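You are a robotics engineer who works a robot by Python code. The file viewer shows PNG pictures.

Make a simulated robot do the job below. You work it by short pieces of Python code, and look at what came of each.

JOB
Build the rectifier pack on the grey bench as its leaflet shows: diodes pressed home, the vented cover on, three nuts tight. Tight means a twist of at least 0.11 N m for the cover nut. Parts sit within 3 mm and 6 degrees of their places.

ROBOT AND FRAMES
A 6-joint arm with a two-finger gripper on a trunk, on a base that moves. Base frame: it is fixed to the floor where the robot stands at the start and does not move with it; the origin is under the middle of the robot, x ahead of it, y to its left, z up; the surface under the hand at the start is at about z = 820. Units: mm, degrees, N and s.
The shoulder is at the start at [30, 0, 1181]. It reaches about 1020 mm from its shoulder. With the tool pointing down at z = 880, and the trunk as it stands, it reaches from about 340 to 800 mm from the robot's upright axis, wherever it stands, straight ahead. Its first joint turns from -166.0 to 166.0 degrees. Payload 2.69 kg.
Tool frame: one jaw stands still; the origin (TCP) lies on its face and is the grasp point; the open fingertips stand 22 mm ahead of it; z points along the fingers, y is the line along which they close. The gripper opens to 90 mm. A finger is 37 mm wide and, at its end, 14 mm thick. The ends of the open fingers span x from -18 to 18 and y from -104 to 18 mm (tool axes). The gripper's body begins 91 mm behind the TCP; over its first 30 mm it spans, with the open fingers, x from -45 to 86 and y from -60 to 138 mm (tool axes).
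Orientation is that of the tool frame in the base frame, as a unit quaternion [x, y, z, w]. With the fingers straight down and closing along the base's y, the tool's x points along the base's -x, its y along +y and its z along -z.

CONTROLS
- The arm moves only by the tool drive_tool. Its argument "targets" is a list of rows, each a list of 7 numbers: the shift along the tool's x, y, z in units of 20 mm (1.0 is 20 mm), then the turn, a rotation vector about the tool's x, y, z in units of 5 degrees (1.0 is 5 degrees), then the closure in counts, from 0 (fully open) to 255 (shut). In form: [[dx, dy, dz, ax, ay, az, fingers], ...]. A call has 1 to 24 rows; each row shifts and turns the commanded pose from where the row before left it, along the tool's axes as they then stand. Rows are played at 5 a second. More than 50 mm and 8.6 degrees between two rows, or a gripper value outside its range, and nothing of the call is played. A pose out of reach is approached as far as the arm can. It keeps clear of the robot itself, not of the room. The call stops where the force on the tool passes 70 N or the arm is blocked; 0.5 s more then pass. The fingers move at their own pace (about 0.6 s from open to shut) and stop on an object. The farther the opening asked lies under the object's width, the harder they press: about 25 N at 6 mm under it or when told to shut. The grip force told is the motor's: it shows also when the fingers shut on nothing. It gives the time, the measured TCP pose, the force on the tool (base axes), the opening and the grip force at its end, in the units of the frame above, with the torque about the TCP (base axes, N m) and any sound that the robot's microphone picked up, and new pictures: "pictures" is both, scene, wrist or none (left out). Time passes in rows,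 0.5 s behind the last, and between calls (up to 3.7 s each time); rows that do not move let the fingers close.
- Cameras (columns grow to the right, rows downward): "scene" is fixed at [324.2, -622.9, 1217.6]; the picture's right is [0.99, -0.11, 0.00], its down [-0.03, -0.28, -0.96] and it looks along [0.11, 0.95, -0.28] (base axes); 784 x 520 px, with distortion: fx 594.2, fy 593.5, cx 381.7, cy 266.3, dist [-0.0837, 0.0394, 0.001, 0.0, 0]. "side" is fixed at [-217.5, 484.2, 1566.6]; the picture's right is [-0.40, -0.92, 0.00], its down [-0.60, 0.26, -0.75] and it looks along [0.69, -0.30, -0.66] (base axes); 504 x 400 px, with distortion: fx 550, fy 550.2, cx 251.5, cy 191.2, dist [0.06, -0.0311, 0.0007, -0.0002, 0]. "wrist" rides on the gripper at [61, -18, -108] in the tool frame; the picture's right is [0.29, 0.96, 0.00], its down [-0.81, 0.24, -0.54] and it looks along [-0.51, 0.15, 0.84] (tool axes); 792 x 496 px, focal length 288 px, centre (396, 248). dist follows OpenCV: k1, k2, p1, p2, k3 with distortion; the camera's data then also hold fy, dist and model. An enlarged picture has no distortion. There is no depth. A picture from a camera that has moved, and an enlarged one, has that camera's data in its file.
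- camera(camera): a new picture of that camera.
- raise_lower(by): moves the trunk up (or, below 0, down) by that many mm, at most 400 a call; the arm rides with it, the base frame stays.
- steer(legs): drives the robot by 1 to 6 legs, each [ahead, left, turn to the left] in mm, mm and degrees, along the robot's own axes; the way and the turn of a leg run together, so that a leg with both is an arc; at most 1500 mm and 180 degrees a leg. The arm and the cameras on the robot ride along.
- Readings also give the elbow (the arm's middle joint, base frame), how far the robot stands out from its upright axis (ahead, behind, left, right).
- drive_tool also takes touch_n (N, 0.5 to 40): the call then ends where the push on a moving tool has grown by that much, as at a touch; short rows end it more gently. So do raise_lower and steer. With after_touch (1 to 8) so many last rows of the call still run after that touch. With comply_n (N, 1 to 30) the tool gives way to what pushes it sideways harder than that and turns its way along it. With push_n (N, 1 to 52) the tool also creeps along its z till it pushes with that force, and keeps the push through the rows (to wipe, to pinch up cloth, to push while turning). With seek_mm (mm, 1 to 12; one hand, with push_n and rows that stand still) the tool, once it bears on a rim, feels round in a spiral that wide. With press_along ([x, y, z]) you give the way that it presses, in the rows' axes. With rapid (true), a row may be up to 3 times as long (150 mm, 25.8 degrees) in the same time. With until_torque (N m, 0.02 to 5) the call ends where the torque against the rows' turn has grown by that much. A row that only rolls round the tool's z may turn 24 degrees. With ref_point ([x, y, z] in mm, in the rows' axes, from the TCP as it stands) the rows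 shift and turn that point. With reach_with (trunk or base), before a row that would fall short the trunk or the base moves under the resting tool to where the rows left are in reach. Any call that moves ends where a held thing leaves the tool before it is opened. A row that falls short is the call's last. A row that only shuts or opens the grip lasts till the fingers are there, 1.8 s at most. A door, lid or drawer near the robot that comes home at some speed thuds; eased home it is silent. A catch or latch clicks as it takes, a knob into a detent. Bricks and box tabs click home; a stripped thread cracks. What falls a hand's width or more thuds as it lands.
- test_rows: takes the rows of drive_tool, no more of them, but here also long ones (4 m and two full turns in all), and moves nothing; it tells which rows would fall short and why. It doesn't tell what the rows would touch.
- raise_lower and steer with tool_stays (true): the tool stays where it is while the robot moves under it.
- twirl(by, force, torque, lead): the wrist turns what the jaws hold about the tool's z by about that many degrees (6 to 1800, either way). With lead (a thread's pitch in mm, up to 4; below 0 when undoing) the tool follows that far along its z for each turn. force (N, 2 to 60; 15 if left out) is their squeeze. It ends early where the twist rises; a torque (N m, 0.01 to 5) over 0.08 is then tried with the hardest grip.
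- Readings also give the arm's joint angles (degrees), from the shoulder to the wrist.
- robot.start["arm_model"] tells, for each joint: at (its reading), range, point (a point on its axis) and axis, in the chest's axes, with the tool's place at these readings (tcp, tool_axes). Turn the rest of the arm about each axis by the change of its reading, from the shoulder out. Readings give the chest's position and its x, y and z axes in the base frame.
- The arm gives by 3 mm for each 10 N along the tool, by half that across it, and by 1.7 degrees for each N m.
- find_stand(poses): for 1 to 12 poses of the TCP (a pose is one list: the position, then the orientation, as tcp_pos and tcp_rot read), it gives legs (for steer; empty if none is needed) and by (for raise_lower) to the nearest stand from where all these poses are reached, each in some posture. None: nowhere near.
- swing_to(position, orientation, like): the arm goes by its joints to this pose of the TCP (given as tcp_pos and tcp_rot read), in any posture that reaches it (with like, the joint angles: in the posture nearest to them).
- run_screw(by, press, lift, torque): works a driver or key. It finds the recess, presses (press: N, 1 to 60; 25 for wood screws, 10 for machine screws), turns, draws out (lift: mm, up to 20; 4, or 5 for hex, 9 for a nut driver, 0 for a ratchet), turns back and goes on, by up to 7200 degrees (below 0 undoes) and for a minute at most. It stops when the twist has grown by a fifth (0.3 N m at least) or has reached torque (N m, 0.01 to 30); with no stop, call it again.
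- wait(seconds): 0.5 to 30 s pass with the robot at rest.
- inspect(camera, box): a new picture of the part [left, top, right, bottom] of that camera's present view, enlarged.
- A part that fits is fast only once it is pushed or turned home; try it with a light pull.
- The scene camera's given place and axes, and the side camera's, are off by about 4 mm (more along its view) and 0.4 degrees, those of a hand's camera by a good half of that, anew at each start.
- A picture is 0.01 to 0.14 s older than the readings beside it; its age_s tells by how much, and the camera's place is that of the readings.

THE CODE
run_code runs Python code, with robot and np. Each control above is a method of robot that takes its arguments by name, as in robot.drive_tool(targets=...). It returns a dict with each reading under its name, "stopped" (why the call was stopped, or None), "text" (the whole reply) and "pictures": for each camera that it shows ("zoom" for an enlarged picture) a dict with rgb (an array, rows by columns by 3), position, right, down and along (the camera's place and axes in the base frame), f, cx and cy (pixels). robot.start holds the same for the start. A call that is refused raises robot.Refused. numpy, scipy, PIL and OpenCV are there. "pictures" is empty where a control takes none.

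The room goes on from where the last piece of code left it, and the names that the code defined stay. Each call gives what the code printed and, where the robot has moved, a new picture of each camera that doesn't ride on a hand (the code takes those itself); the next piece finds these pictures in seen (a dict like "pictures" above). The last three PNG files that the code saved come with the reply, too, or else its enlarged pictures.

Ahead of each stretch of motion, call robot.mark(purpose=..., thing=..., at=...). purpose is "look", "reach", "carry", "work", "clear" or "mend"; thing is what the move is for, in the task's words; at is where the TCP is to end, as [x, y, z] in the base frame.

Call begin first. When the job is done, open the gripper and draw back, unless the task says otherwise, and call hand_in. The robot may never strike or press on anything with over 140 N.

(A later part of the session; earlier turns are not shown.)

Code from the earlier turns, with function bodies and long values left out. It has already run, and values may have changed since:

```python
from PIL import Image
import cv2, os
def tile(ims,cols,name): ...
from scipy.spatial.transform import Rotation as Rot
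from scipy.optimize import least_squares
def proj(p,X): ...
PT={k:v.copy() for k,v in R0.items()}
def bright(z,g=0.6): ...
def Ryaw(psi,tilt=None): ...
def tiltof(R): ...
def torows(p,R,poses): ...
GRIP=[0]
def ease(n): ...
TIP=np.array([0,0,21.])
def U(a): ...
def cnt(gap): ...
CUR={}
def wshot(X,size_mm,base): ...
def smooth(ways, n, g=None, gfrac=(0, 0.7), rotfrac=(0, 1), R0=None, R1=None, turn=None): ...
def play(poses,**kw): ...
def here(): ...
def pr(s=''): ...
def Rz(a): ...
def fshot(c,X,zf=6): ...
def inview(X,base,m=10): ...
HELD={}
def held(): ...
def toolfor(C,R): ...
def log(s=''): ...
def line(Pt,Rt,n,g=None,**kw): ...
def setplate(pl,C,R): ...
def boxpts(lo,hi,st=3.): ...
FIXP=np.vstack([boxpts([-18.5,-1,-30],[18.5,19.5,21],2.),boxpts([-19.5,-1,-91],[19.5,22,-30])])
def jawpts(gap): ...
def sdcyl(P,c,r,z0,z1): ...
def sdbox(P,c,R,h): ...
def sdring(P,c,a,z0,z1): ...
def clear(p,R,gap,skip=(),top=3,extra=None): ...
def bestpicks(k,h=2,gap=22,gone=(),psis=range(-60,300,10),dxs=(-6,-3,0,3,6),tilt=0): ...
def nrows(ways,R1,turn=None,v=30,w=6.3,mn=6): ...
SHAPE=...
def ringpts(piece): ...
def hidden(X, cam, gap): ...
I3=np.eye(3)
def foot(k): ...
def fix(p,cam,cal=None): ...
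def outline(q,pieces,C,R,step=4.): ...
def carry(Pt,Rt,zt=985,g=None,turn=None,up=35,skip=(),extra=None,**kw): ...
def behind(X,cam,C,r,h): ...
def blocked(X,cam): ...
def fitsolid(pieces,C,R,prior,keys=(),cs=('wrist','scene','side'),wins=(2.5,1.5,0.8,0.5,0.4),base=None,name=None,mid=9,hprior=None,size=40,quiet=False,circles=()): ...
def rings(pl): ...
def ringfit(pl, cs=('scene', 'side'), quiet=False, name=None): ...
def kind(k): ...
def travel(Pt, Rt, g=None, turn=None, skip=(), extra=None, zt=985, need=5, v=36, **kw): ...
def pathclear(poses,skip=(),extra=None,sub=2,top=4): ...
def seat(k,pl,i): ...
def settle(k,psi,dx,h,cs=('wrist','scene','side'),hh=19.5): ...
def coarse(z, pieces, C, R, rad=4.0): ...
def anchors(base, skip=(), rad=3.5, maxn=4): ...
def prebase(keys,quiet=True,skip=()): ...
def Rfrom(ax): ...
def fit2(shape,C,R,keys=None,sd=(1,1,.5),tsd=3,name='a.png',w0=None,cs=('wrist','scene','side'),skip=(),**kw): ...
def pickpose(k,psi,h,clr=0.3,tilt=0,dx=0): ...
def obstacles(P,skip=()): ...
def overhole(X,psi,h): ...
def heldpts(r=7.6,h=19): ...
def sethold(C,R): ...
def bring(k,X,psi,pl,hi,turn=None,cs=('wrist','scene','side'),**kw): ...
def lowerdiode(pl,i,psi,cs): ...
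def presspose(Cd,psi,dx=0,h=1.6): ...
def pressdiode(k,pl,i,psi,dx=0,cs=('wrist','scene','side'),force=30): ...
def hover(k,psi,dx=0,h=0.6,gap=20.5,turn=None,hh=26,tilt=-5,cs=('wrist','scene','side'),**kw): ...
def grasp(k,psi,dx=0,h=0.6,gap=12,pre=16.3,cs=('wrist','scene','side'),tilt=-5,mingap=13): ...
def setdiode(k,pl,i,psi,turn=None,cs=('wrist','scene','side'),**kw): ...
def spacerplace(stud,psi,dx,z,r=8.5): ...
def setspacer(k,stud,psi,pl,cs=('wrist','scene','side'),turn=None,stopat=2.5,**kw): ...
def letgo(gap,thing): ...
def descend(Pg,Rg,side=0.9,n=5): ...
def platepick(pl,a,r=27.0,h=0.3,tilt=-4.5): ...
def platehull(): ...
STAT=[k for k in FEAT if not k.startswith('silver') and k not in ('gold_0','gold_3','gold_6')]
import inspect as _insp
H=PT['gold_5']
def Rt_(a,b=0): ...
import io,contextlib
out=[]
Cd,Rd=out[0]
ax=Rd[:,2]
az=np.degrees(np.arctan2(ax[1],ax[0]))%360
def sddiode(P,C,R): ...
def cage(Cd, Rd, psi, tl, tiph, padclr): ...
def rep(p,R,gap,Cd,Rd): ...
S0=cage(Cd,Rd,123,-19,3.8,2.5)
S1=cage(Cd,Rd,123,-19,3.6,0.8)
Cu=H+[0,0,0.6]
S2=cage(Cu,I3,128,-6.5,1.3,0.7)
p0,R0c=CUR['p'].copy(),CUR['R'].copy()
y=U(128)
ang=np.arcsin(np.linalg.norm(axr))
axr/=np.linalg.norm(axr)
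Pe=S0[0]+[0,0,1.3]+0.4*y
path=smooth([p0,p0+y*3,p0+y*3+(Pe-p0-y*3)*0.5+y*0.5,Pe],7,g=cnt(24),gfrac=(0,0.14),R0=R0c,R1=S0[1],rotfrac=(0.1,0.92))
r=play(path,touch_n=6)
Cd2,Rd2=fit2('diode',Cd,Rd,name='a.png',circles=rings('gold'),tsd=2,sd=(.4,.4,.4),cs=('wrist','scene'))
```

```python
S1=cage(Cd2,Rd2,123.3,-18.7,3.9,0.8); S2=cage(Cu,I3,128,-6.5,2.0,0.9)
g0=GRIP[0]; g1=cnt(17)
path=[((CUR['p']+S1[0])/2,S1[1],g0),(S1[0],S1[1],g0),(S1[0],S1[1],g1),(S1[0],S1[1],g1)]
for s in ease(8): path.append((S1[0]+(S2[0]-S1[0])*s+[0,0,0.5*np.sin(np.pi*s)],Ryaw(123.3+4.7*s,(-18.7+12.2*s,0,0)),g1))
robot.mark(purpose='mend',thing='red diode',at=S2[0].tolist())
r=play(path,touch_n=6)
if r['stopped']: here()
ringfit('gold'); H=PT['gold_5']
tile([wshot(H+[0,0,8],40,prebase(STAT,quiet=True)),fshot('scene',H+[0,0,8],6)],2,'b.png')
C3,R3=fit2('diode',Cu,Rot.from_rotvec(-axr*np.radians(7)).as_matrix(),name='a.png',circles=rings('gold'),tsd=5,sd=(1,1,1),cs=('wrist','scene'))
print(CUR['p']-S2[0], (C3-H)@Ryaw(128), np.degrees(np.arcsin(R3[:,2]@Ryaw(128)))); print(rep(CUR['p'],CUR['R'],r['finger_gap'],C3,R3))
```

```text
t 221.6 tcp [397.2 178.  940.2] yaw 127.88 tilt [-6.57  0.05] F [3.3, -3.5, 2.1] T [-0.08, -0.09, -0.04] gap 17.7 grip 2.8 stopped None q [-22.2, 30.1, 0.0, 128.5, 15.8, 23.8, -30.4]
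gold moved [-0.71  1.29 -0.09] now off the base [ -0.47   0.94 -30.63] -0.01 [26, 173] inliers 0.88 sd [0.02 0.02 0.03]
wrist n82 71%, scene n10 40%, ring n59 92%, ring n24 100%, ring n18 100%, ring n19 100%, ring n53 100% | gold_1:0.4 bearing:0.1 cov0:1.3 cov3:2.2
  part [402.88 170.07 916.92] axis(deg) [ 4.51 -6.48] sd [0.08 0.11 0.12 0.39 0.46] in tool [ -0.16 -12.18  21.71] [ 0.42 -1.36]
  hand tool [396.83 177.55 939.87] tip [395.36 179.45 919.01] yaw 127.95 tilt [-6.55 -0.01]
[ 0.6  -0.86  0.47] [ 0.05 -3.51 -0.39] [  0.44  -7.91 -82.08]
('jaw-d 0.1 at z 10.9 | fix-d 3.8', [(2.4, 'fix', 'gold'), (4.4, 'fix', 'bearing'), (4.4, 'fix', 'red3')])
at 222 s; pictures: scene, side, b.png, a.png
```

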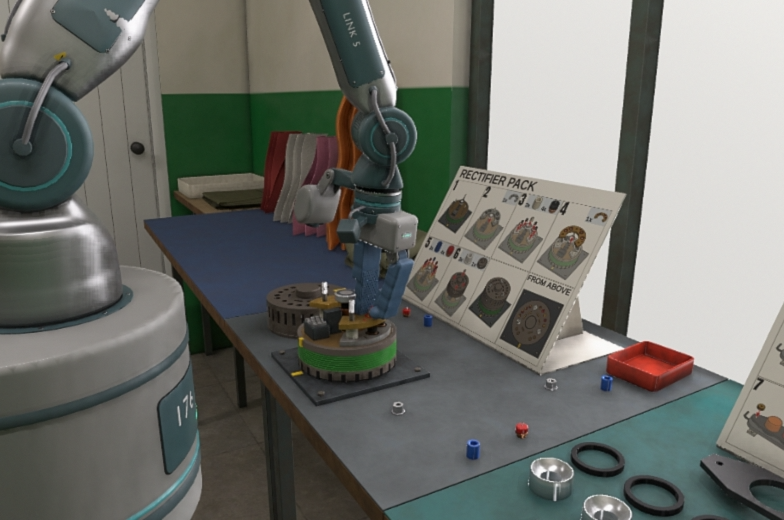

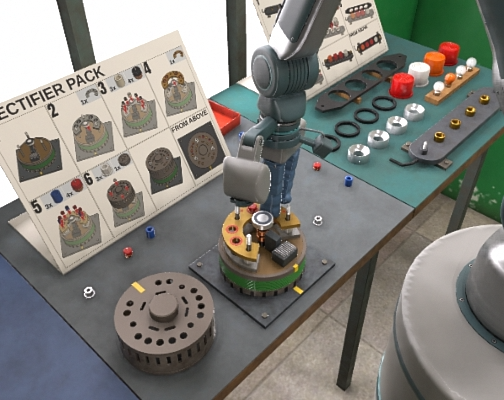

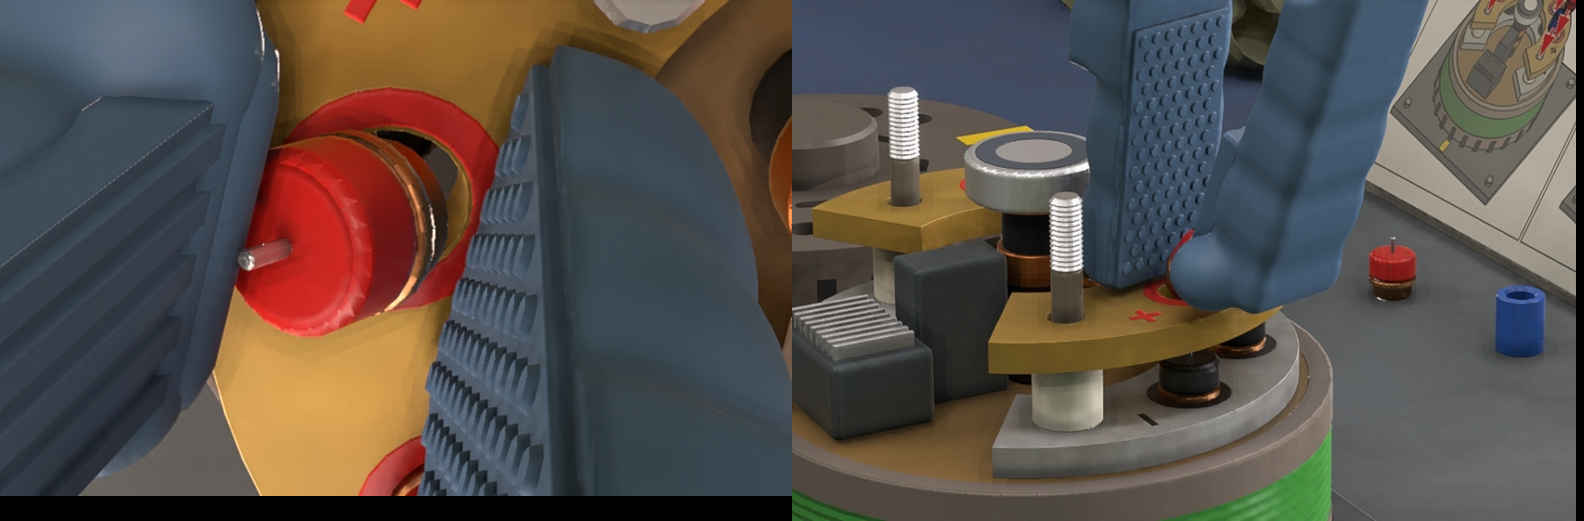

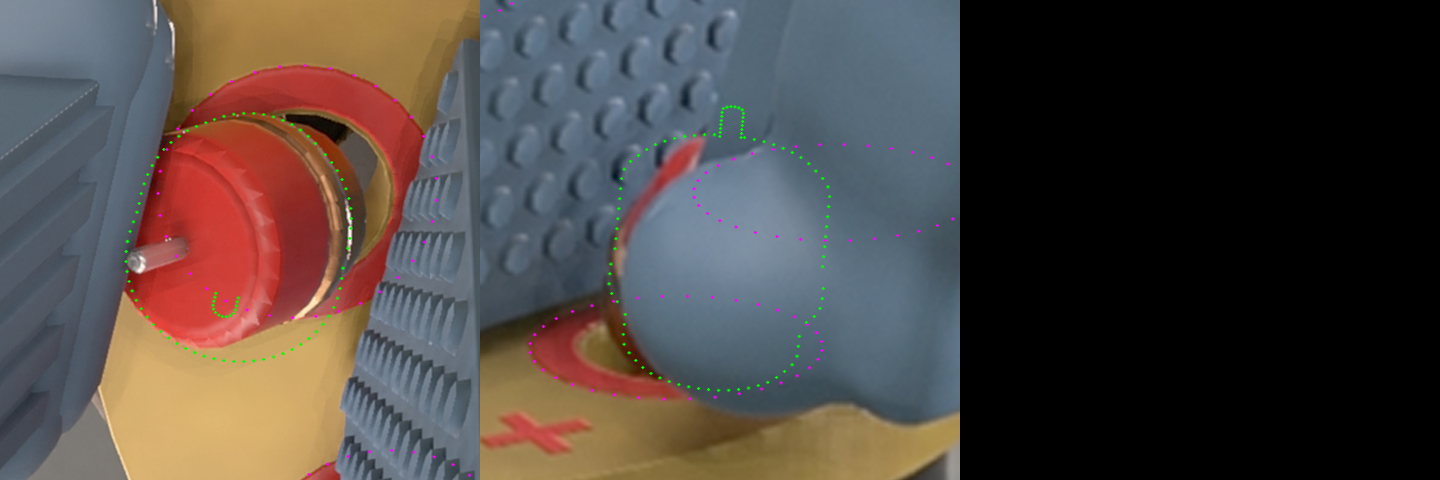

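```python
def multifit(starts,H,cs=('wrist','scene'),wins=(1.5,1.0,0.7,0.5,0.35)):
    b=prebase(STAT,quiet=True); b['st']=b['st0']; b['cz']=[(wshot(X,3.2*r+8,b),X,r,pol) for X,r,pol in rings('gold') if inview(X,b)]
    hp=np.array([1.5,1.5,1.2,.12,.12,.12]); out=[]; ims=[]
    for a0,az,dy,dz in starts:
        f=io.StringIO(); R_=Rot.from_rotvec(np.radians(a0)*np.cross([0,0,1],U(az))).as_matrix()
        with contextlib.redirect_stdout(f):
            C,R_=fitsolid(SHAPE['diode'],H+[0,0,dz]+dy*U(az),R_,[2,2,2,8,8],STAT,base=b,wins=wins,cs=cs,hprior=hp,name='c0.png')
        a=R_[:,2]; print((a0,az,dy,dz),f.getvalue().split('\n')[0][:34],'foot',C-H,'lean %.1f az %.1f'%(np.degrees(np.arccos(a[2])),np.degrees(np.arctan2(a[1],a[0]))%360)); out.append((C,R_)); ims.append(np.array(Image.open('c0.png'))[:,:480*len(cs)])
    tile(ims,2,'a.png'); return out
out=multifit([(31,301,0,1.9),(36,301,0,2.2),(36,301,1,2.2),(41,301,0,2.5),(36,294,1,2.2),(41,294,1,2.5)],H)
```

```text
(31, 301, 0, 1.9) wrist n96 75%, scene n3 33%, ring  foot [ 2.31  0.61 -3.7 ] lean 27.5 az 307.9
(36, 301, 0, 2.2) wrist n100 73%, ring n59 92%, ring foot [1.82 0.1  0.13] lean 33.3 az 295.2
(36, 301, 1, 2.2) wrist n100 76%, ring n59 92%, ring foot [1.81 0.13 0.  ] lean 33.3 az 295.7
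(41, 301, 0, 2.5) wrist n103 77%, ring n59 92%, ring foot [ 1.75 -0.13  0.45] lean 33.0 az 295.1
(36, 294, 1, 2.2) wrist n103 75%, ring n59 92%, ring foot [ 1.72 -0.15  0.65] lean 33.1 az 294.7
(41, 294, 1, 2.5) wrist n82 77%, ring n59 92%, ring  foot [ 2.18  1.01 -1.02] lean 37.2 az 292.9
at 222 s; pictures: c0.png, a.png
```

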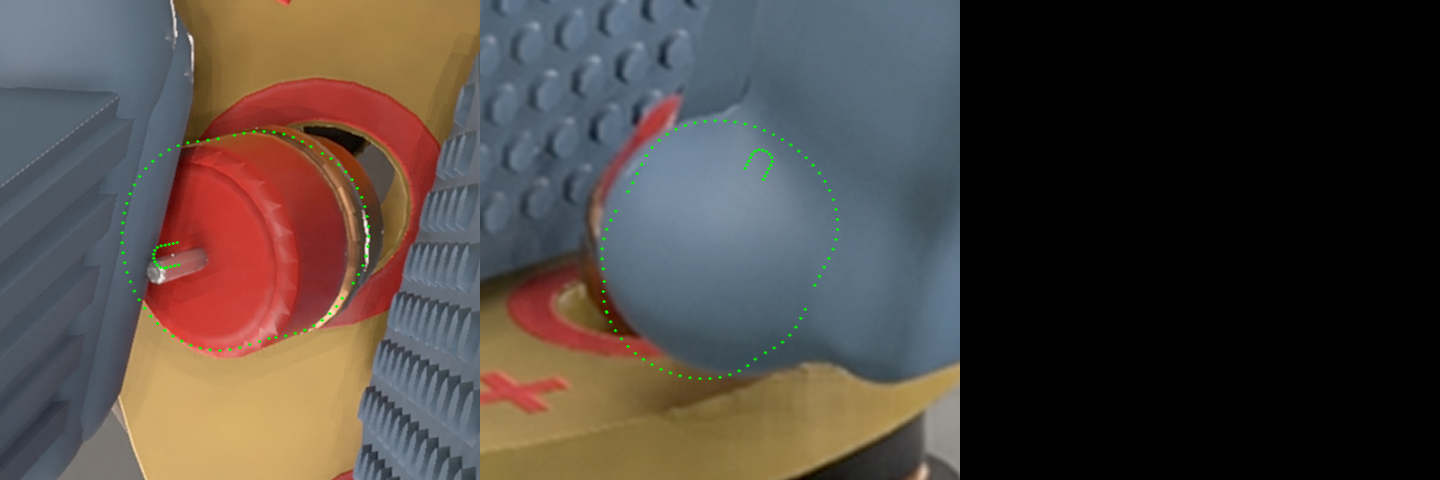

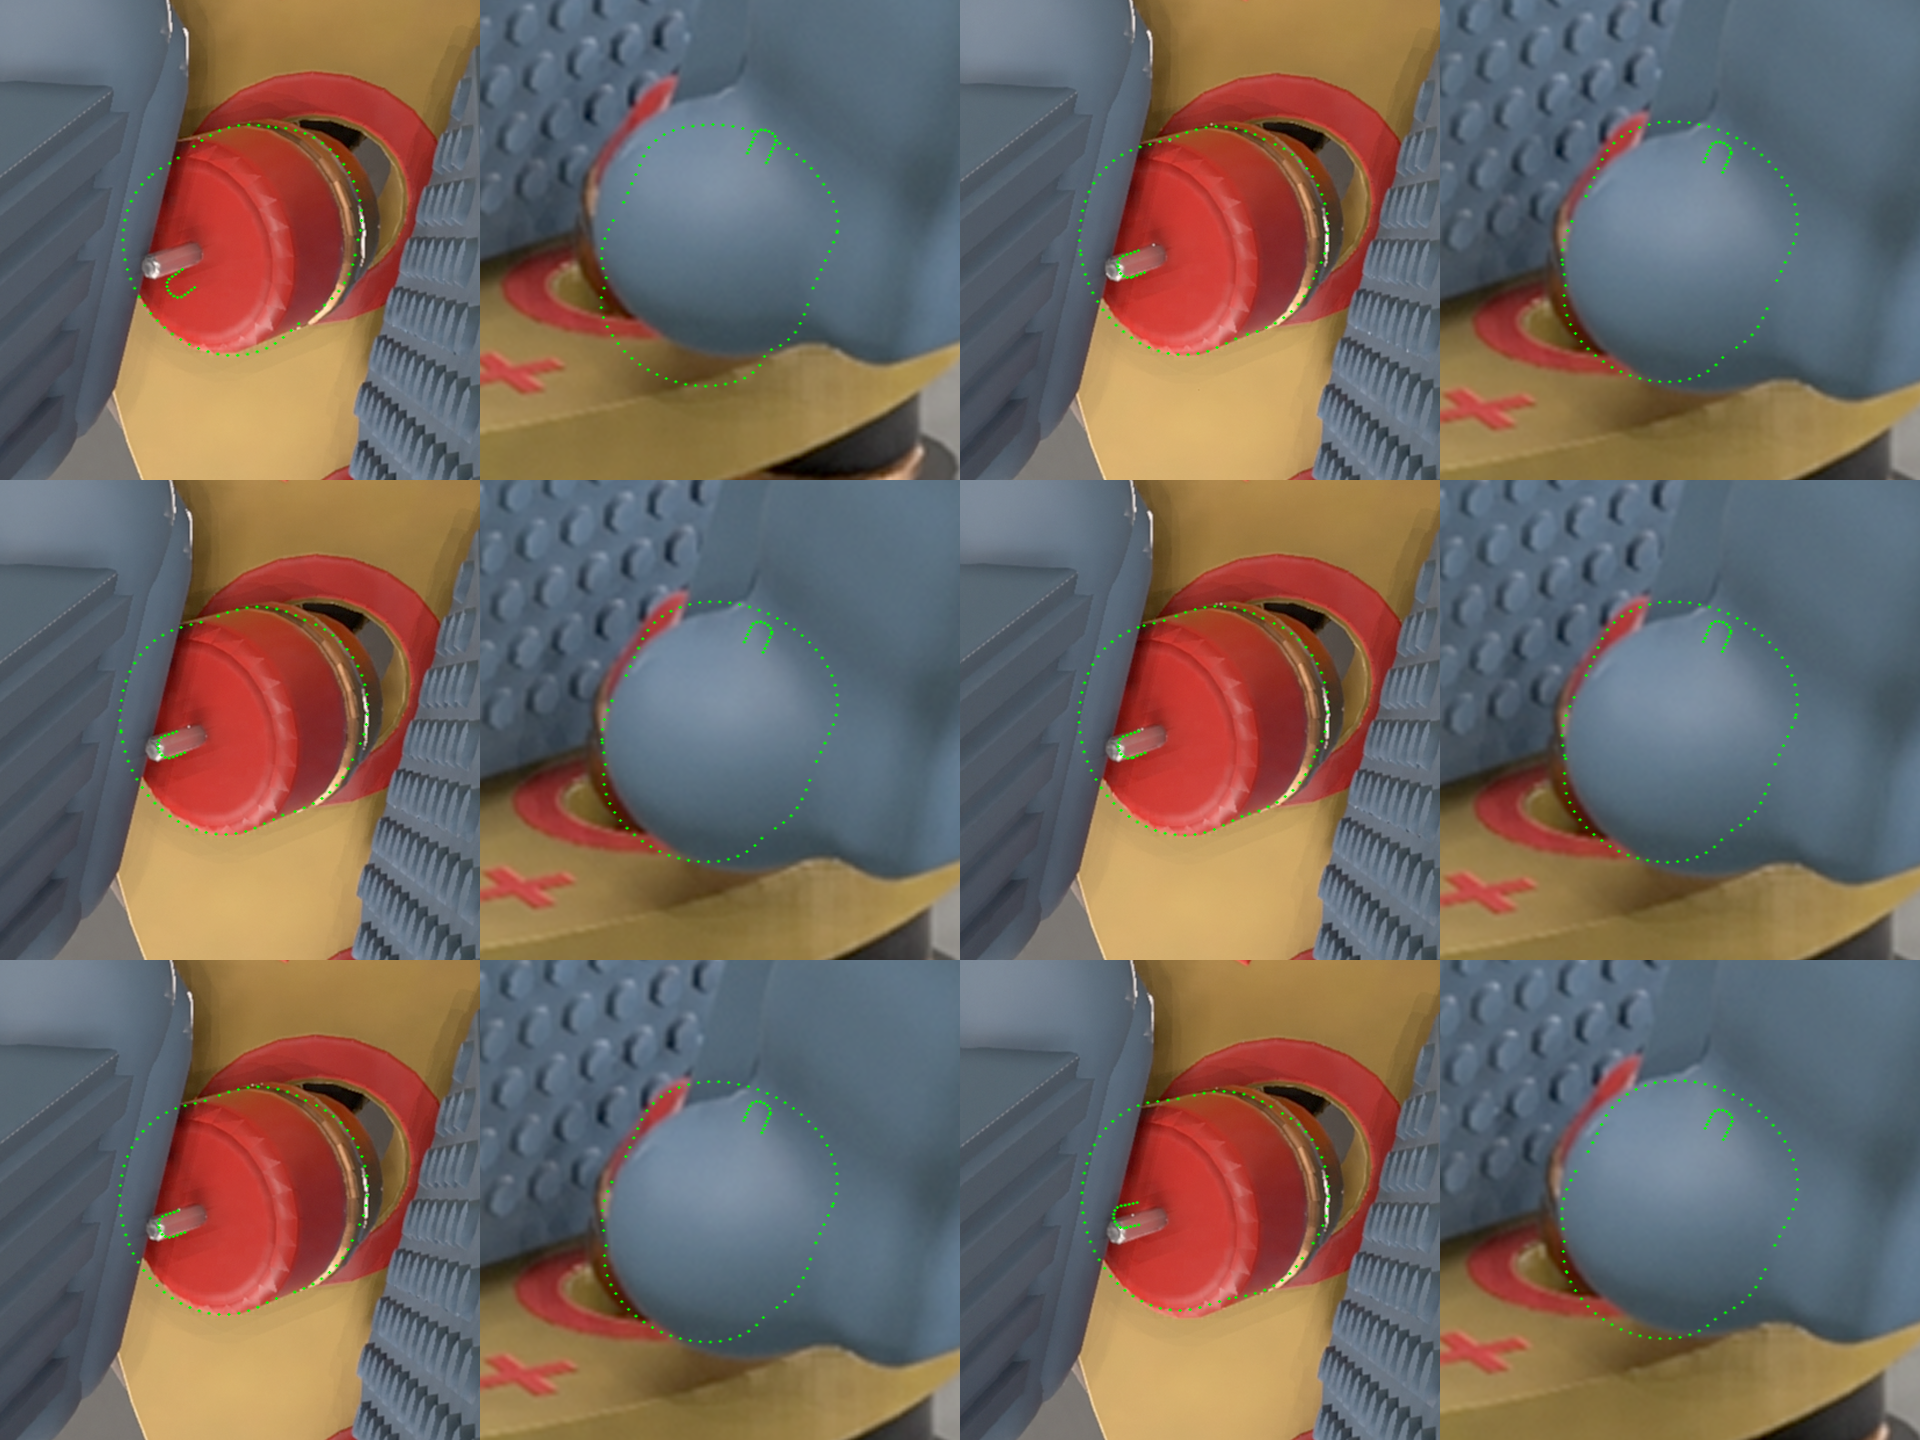

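```python
b=prebase(STAT,quiet=True); b['st']=b['st0']; b['cz']=[(wshot(X,3.2*r+8,b),X,r,pol) for X,r,pol in rings('gold') if inview(X,b)]
with contextlib.redirect_stdout(io.StringIO()): fitsolid(SHAPE['diode'],*out[4],[2,2,2,8,8],STAT,base=b,wins=(0.7,0.5,.35),cs=('wrist',),hprior=np.array([1.5,1.5,1.2,.12,.12,.12]))
zw=wshot(H+[2,-3,7],25,b); im=cv2.resize(bright(zw,0.8)['rgb'],None,fx=2,fy=2,interpolation=cv2.INTER_CUBIC)
for u in range(0,im.shape[1],100): cv2.line(im,(u,0),(u,8),(255,255,255)); cv2.putText(im,str(u),(u+2,20),0,0.4,(255,255,255))
for v in range(0,im.shape[0],100): cv2.line(im,(0,v),(8,v),(255,255,255)); cv2.putText(im,str(v),(10,v+4),0,0.4,(255,255,255))
Image.fromarray(im).save('a.png'); print(zw['pxmm']); pr('hand')
```

```text
12.825469211217456
hand tool [396.83 177.54 939.88] tip [395.36 179.43 919.02] yaw 127.95 tilt [-6.55 -0.01]
at 222 s; pictures: a.png
```

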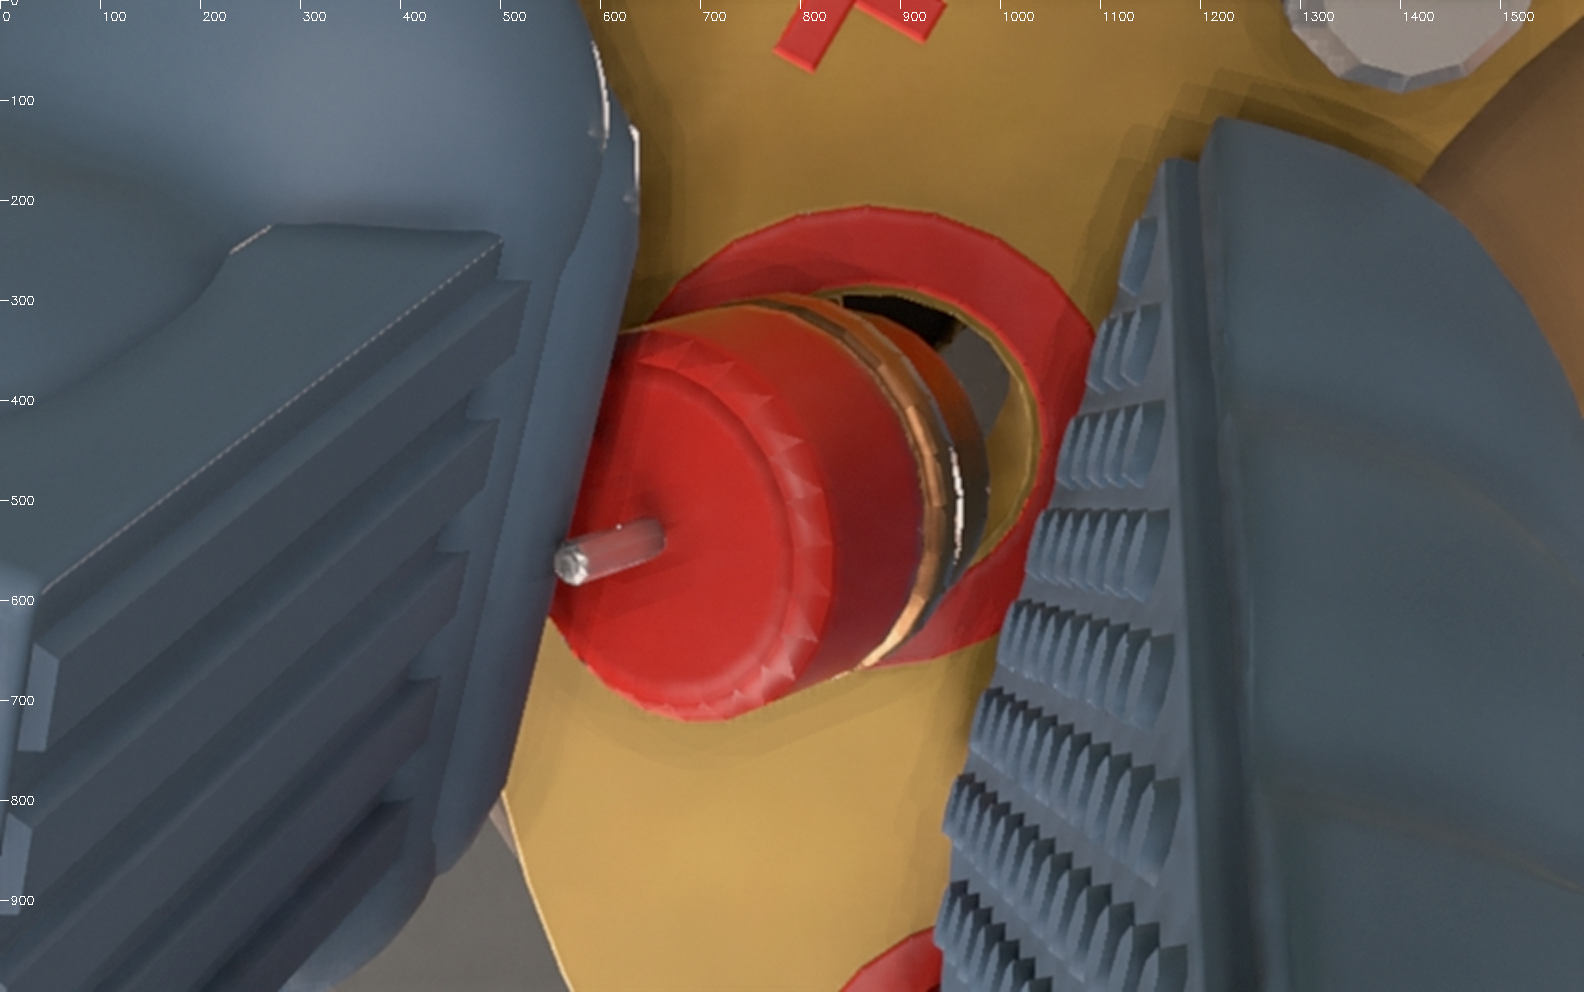

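```python
q=fix(zw,'wrist')
feats=[((0,19.1),[(571,566)]),((0,14.1),[(647,536)]),
 ((7.35,13.2),[(700,341),(770,398),(803,442),(832,545),(822,640),(700,721),(620,698),(570,645)]),
 ((6.2,0.8),[(900,326),(950,368),(980,430),(989,490),(980,540)]),
 ((7.35,6.2),[(770,308),(850,353),(900,420),(922,500),(915,600),(880,650)])]
def unp(x): return H+x[:3],Rot.from_rotvec(np.radians(x[3])*np.cross([0,0,1],U(x[4]))).as_matrix()
th=np.radians(np.arange(0,360,1.)); CIRC=np.stack([np.cos(th),np.sin(th),0*th],1)
def fn(x):
    C,R=unp(x); o=[]
    for (r_,s_),P in feats:
        uv=proj(q,C+(CIRC*r_+[0,0,s_])@R.T)*2+0.5
        for p_ in P:
            d=uv-p_
            o+= list(d[0]) if r_==0 else [np.linalg.norm(d,axis=1).min()]
    return np.array(o)
s=least_squares(fn,[1,-1,2,38,297],diff_step=1e-2); print(s.x,s.fun.round(0)); Cd,Rd=unp(s.x)
print('foot in tool-yaw axes',(Cd-H)@Ryaw(128)); print(rep(CUR['p'],CUR['R'],17.7,Cd,Rd))
import matplotlib
```

```text
[  0.18   0.04   1.56  39.16 304.7 ] [-1. -2.  7.  0.  5.  2.  3.  2.  6.  1.  1.  4.  6.  7.  5.  5.  4.  1.  9. 11. 12.  3.  1.]
foot in tool-yaw axes [-0.17 -0.08 -1.56]
('jaw-d -0.2 at z 7.8 | fix-d 2.5', [(2.4, 'fix', 'gold'), (4.4, 'fix', 'bearing'), (4.4, 'fix', 'red3')])
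Traceback (most recent call last):
  File "code99", line 18, in <module>
    import matplotlib
ModuleNotFoundError: No module named 'matplotlib'
at 222 s; pictures: none, as the robot has not moved
```

```python
def lean(a0,az0,H,dz=1.5,name='a.png'):
    b=prebase(STAT,quiet=True); b['st']=b['st0']; b['cz']=[(wshot(X,3.2*r+8,b),X,r,pol) for X,r,pol in rings('gold') if inview(X,b)]
    R_=Rot.from_rotvec(np.radians(a0)*np.cross([0,0,1],U(az0))).as_matrix()
    with contextlib.redirect_stdout(io.StringIO()): fitsolid(SHAPE['diode'],H+[0,0,dz],R_,[2,2,2,8,8],STAT,base=b,wins=(0.9,0.6,.4),cs=('wrist',),hprior=np.array([1.5,1.5,1.2,.12,.12,.12]))
    zw=wshot(H+[2,-3,7],25,b); q=fix(zw,'wrist'); im=bright(zw,0.8)['rgb'].copy()
    for a in range(0,51,10):
        uv=proj(q,np.array([H+[0,0,min(dz,0.6+a*0.04)]+19.1*(np.sin(np.radians(a))*U(az0)+[0,0,np.cos(np.radians(a))])]))[0]
        cv2.circle(im,(int(uv[0]),int(uv[1])),2,(0,255,0),-1); cv2.putText(im,str(a),(int(uv[0])-8,int(uv[1])+22),0,0.4,(0,255,0))
    tile([im,fshot('scene',H+[0,0,8],6)],2,name); pr('hand'); return zw
p,R=CUR['p'],CUR['R']; y=U(128)
robot.mark(purpose='mend',thing='red diode',at=(p+[0,0,6]+3*y).tolist())
r=play([(p+[0,0,h]+0.15*h*y,R,GRIP[0]) for h in (0.4,0.9,1.4,1.9,2.3)])
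ringfit('gold'); H=PT['gold_5']; zw=lean(35,304,H)
```

```text
t 222.8 tcp [395.4 176.3 941.3] yaw 127.99 tilt [-6.67  0.01] F [1.8, -1.4, 1.4] T [-0.05, -0.04, 0.03] gap 17.1 grip 1.8 stopped None q [-22.2, 29.8, 0.0, 128.7, 15.7, 24.0, -30.3]
gold moved [-0.01  0.01 -0.01] now off the base [ -0.49   0.95 -30.63] -0.02 [37, 174] inliers 0.91 sd [0.02 0.02 0.03]
hand tool [395.38 177.92 941.95] tip [393.88 179.81 921.09] yaw 127.99 tilt [-6.61  0.03]
at 223 s; pictures: scene, side, a.png
```

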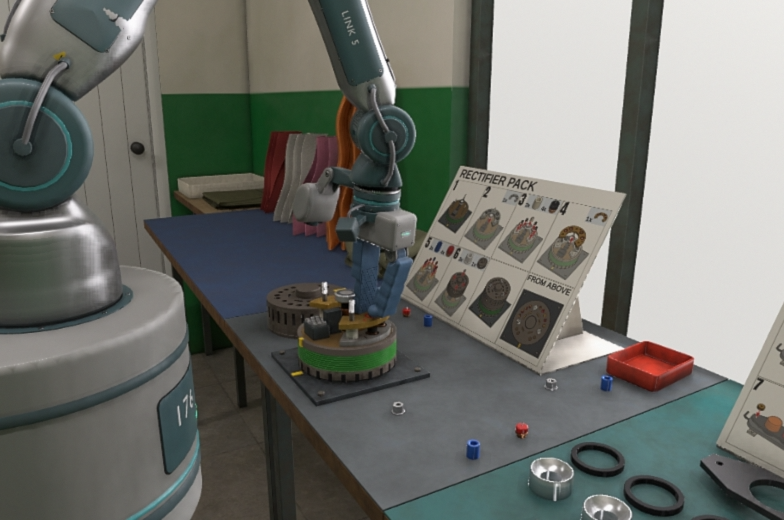

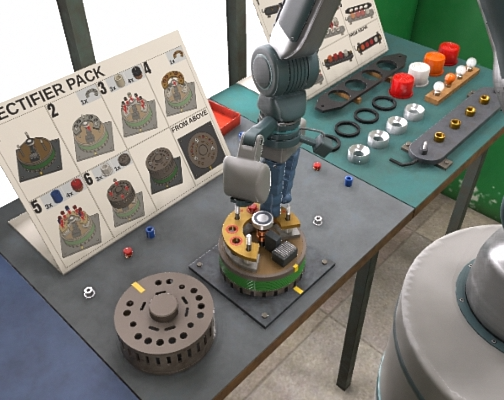

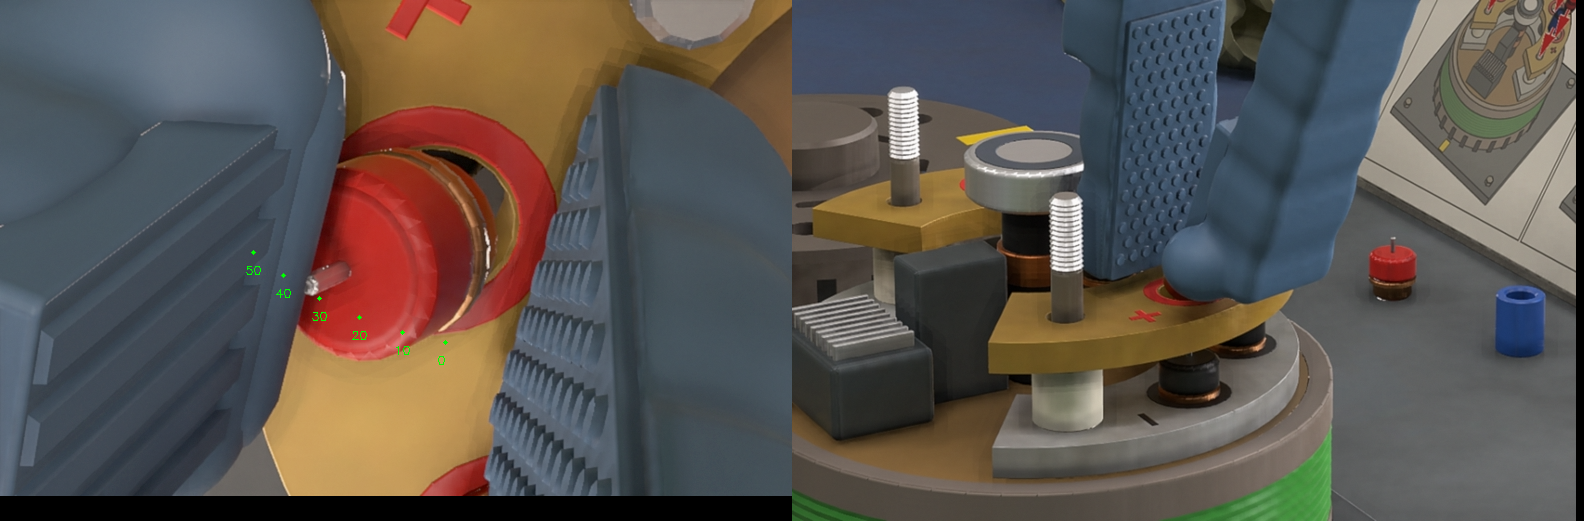

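```python
def section(p,R,gap,items,H,psi,name='a.png',sc=16):
    im=np.full((700,1100,3),255,np.uint8); y=U(psi)
    def px(P): P=np.atleast_2d(P)-H; return np.stack([550+sc*(P@y),560-sc*P[:,2]],1)
    def dots(P,c):
        for m in px(P): cv2.circle(im,(int(m[0]),int(m[1])),1,c,-1)
    for a,b_ in ((-16,-6.3),(6.3,17)): cv2.rectangle(im,(int(550+sc*a),560),(int(550+sc*b_),560+8*sc),(200,150,0),1)
    dots(p+FIXP@R.T,(0,0,255)); dots(p+jawpts(gap)@R.T,(0,150,0))
    for C,Rd in items:
        for pc in SHAPE['diode']:
            L=np.array([(r_,s_) for r_,s_ in pc]+[(-r_,s_) for r_,s_ in pc[::-1]]); e=np.cross(Rd[:,2],np.cross(y,[0,0,1])); e/=np.linalg.norm(e)
            cv2.polylines(im,[px(C+np.outer(L[:,0],e)+np.outer(L[:,1],Rd[:,2])).astype(np.int32)],True,(255,0,0),1,cv2.LINE_AA)
    Image.fromarray(im).save(name)
RL=lambda a,az: Rot.from_rotvec(np.radians(a)*np.cross([0,0,1],U(az))).as_matrix()
section(CUR['p'],CUR['R'],17.1,[(H+[0,0,1.6],RL(33,302))],H,128)
zs=fshot('scene',H+[0,0,8],6); q=fix(zs,'scene'); im=cv2.resize(bright(zs,.7)['rgb'],None,fx=2,fy=2,interpolation=cv2.INTER_CUBIC); Image.fromarray(im[200:800,500:1300]).save('b.png')
zs=fshot('side',H+[0,0,8],6); im=cv2.resize(bright(zs,.7)['rgb'],None,fx=2,fy=2,interpolation=cv2.INTER_CUBIC); Image.fromarray(im).save('c.png')
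```

```text
at 223 s; pictures: a.png, b.png, c.png
```

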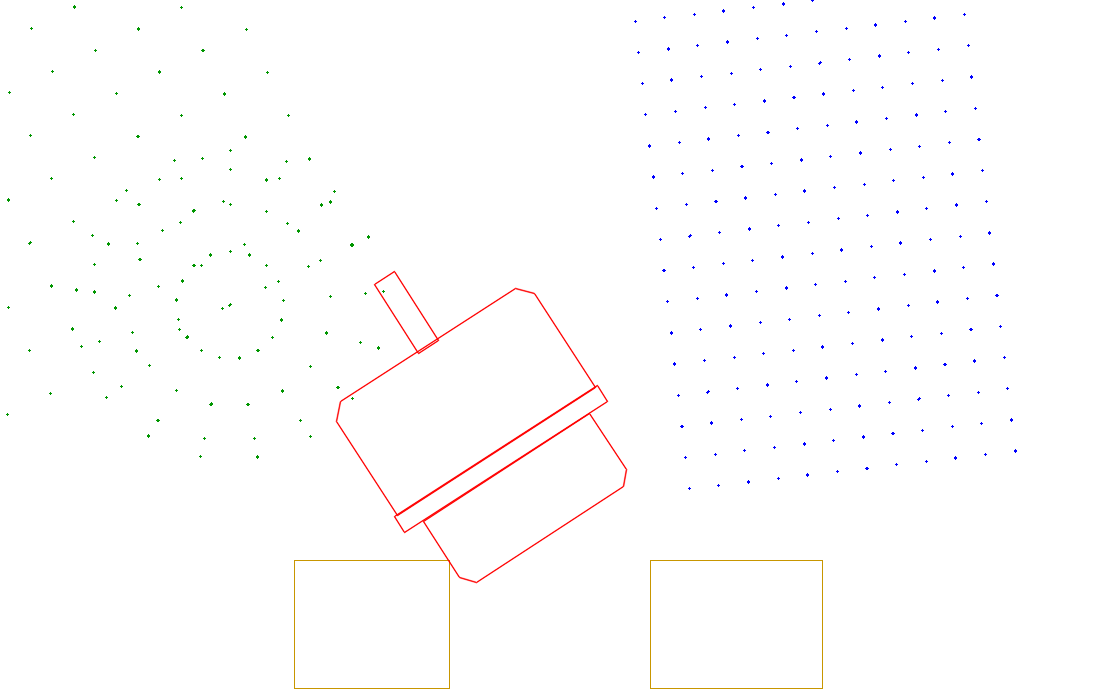

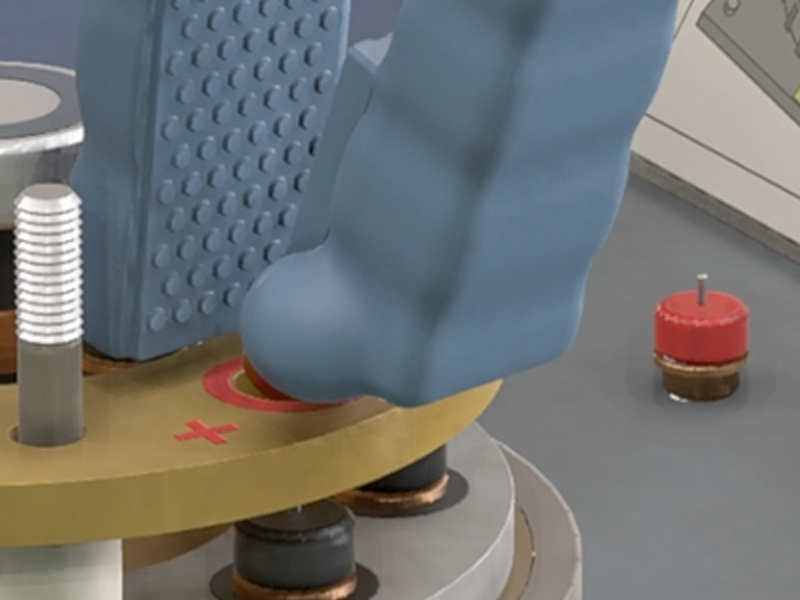

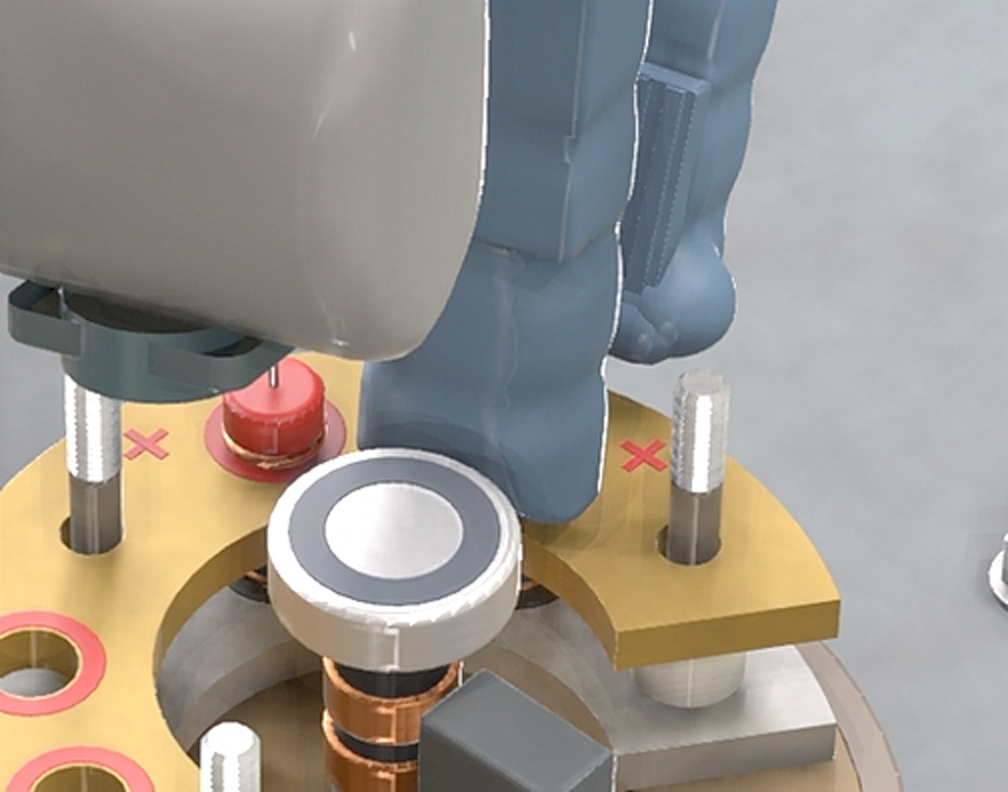

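```python
p,R=CUR['p'],CUR['R']; y=U(128); g0=GRIP[0]; g1=cnt(12.9)
r=play([(p+[0,0,h]+0.1*h*y,R,g) for h,g in ((0.5,g0),(1.1,g1),(1.7,g1),(2.3,g1),(2.7,g1))])
ringfit('gold'); H=PT['gold_5']; zw=lean(20,304,H); print(clear(CUR['p'],CUR['R'],13))
```

```text
t 224.6 tcp [396.2 178.  944.4] yaw 127.88 tilt [-6.57  0.05] F [2.0, -1.7, 2.7] T [-0.06, -0.02, -0.02] gap 11.7 grip 0.0 stopped None q [-22.3, 29.5, 0.0, 128.4, 15.3, 24.6, -29.6]
gold moved [ 0.38 -0.19 -0.43] now off the base [ -0.11   0.76 -30.63] -0.44 [42, 167] inliers 0.50 sd [0.02 0.03 0.03]
hand tool [396.08 178.42 945.67] tip [394.59 180.28 924.8 ] yaw 127.86 tilt [-6.51  0.1 ]
[(2.6, 'fix', 'bearing'), (4.5, 'fix', 'red3'), (8.1, 'fix', 'gold')]
at 225 s; pictures: scene, side, a.png
```

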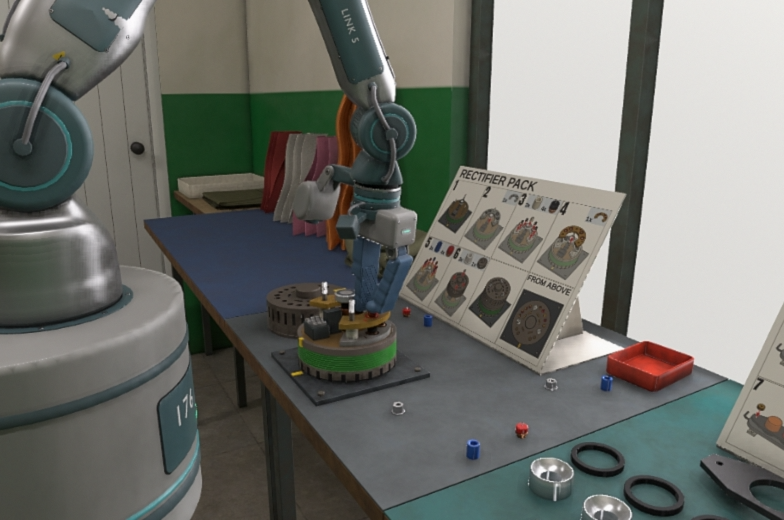

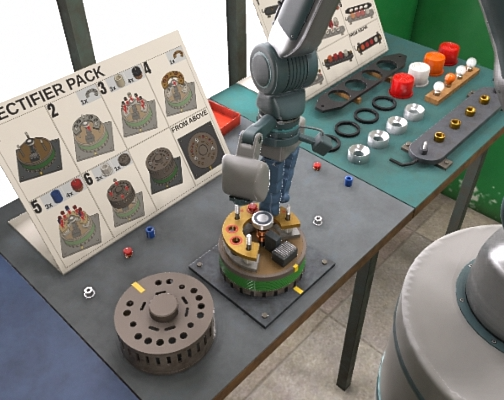

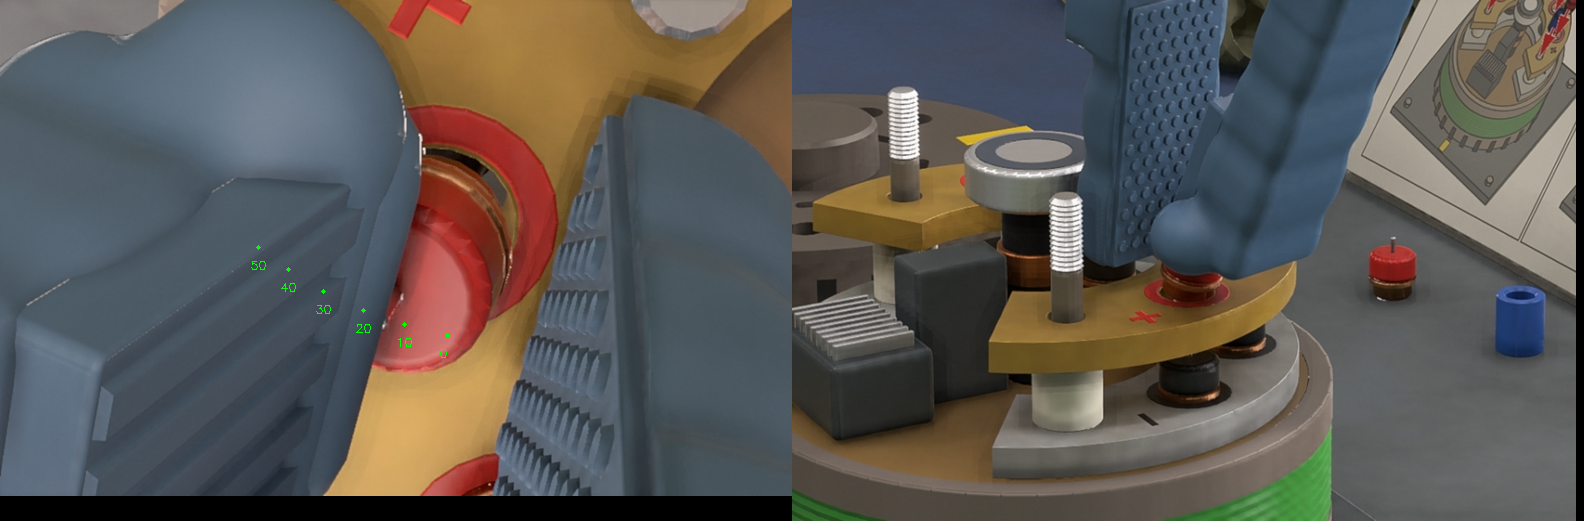

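```python
p,R=CUR['p'],CUR['R']; g0=GRIP[0]; g1=cnt(8.9)
r=play([(p+[0,0,h],R,g) for h,g in ((0.4,g0),(0.8,g1),(1.2,g1),(1.5,g1))])
ringfit('gold'); H=PT['gold_5']; zw=lean(4,304,H,dz=0.6,name='b.png'); print(clear(CUR['p'],CUR['R'],13))
C3,R3=fit2('diode',H+[0,0,0.6],RL(3,304),name='a.png',circles=rings('gold'),tsd=5,sd=(1,1,1),cs=('wrist','scene')); print(C3-H)
```

```text
t 225.7 tcp [395.7 179.  945.1] yaw 127.88 tilt [-6.57  0.05] F [-0.6, -0.2, -0.7] T [0.02, 0.03, -0.05] gap 7.6 grip 0.1 stopped None q [-22.3, 29.3, 0.0, 128.5, 15.2, 24.7, -29.6]
gold moved [-0.39  0.19  0.41] now off the base [ -0.5    0.95 -30.63] -0.03 [78, 174] inliers 0.82 sd [0.02 0.02 0.02]
hand tool [395.83 178.94 945.54] tip [394.32 180.79 924.68] yaw 127.95 tilt [-6.53  0.14]
[(2.1, 'fix', 'bearing'), (4.4, 'fix', 'red3'), (8.0, 'fix', 'gold')]
wrist n52 77%, scene n36 75%, ring n65 100%, ring n9 89%, ring n21 100%, ring n13 100%, ring n47 100% | gold_1:0.2 bearing:0.1 cov0:1.1 cov3:1.8
  part [400.82 173.17 915.78] axis(deg) [2.05 1.55] sd [0.07 0.12 0.06 0.64 0.49] in tool [ -0.45 -10.96  28.68] [-2.43  6.47]
  hand tool [395.83 178.95 945.52] tip [394.32 180.8  924.66] yaw 127.95 tilt [-6.53  0.15]
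[ 0.09  0.31 -0.75]
at 226 s; pictures: scene, side, b.png, a.png
```

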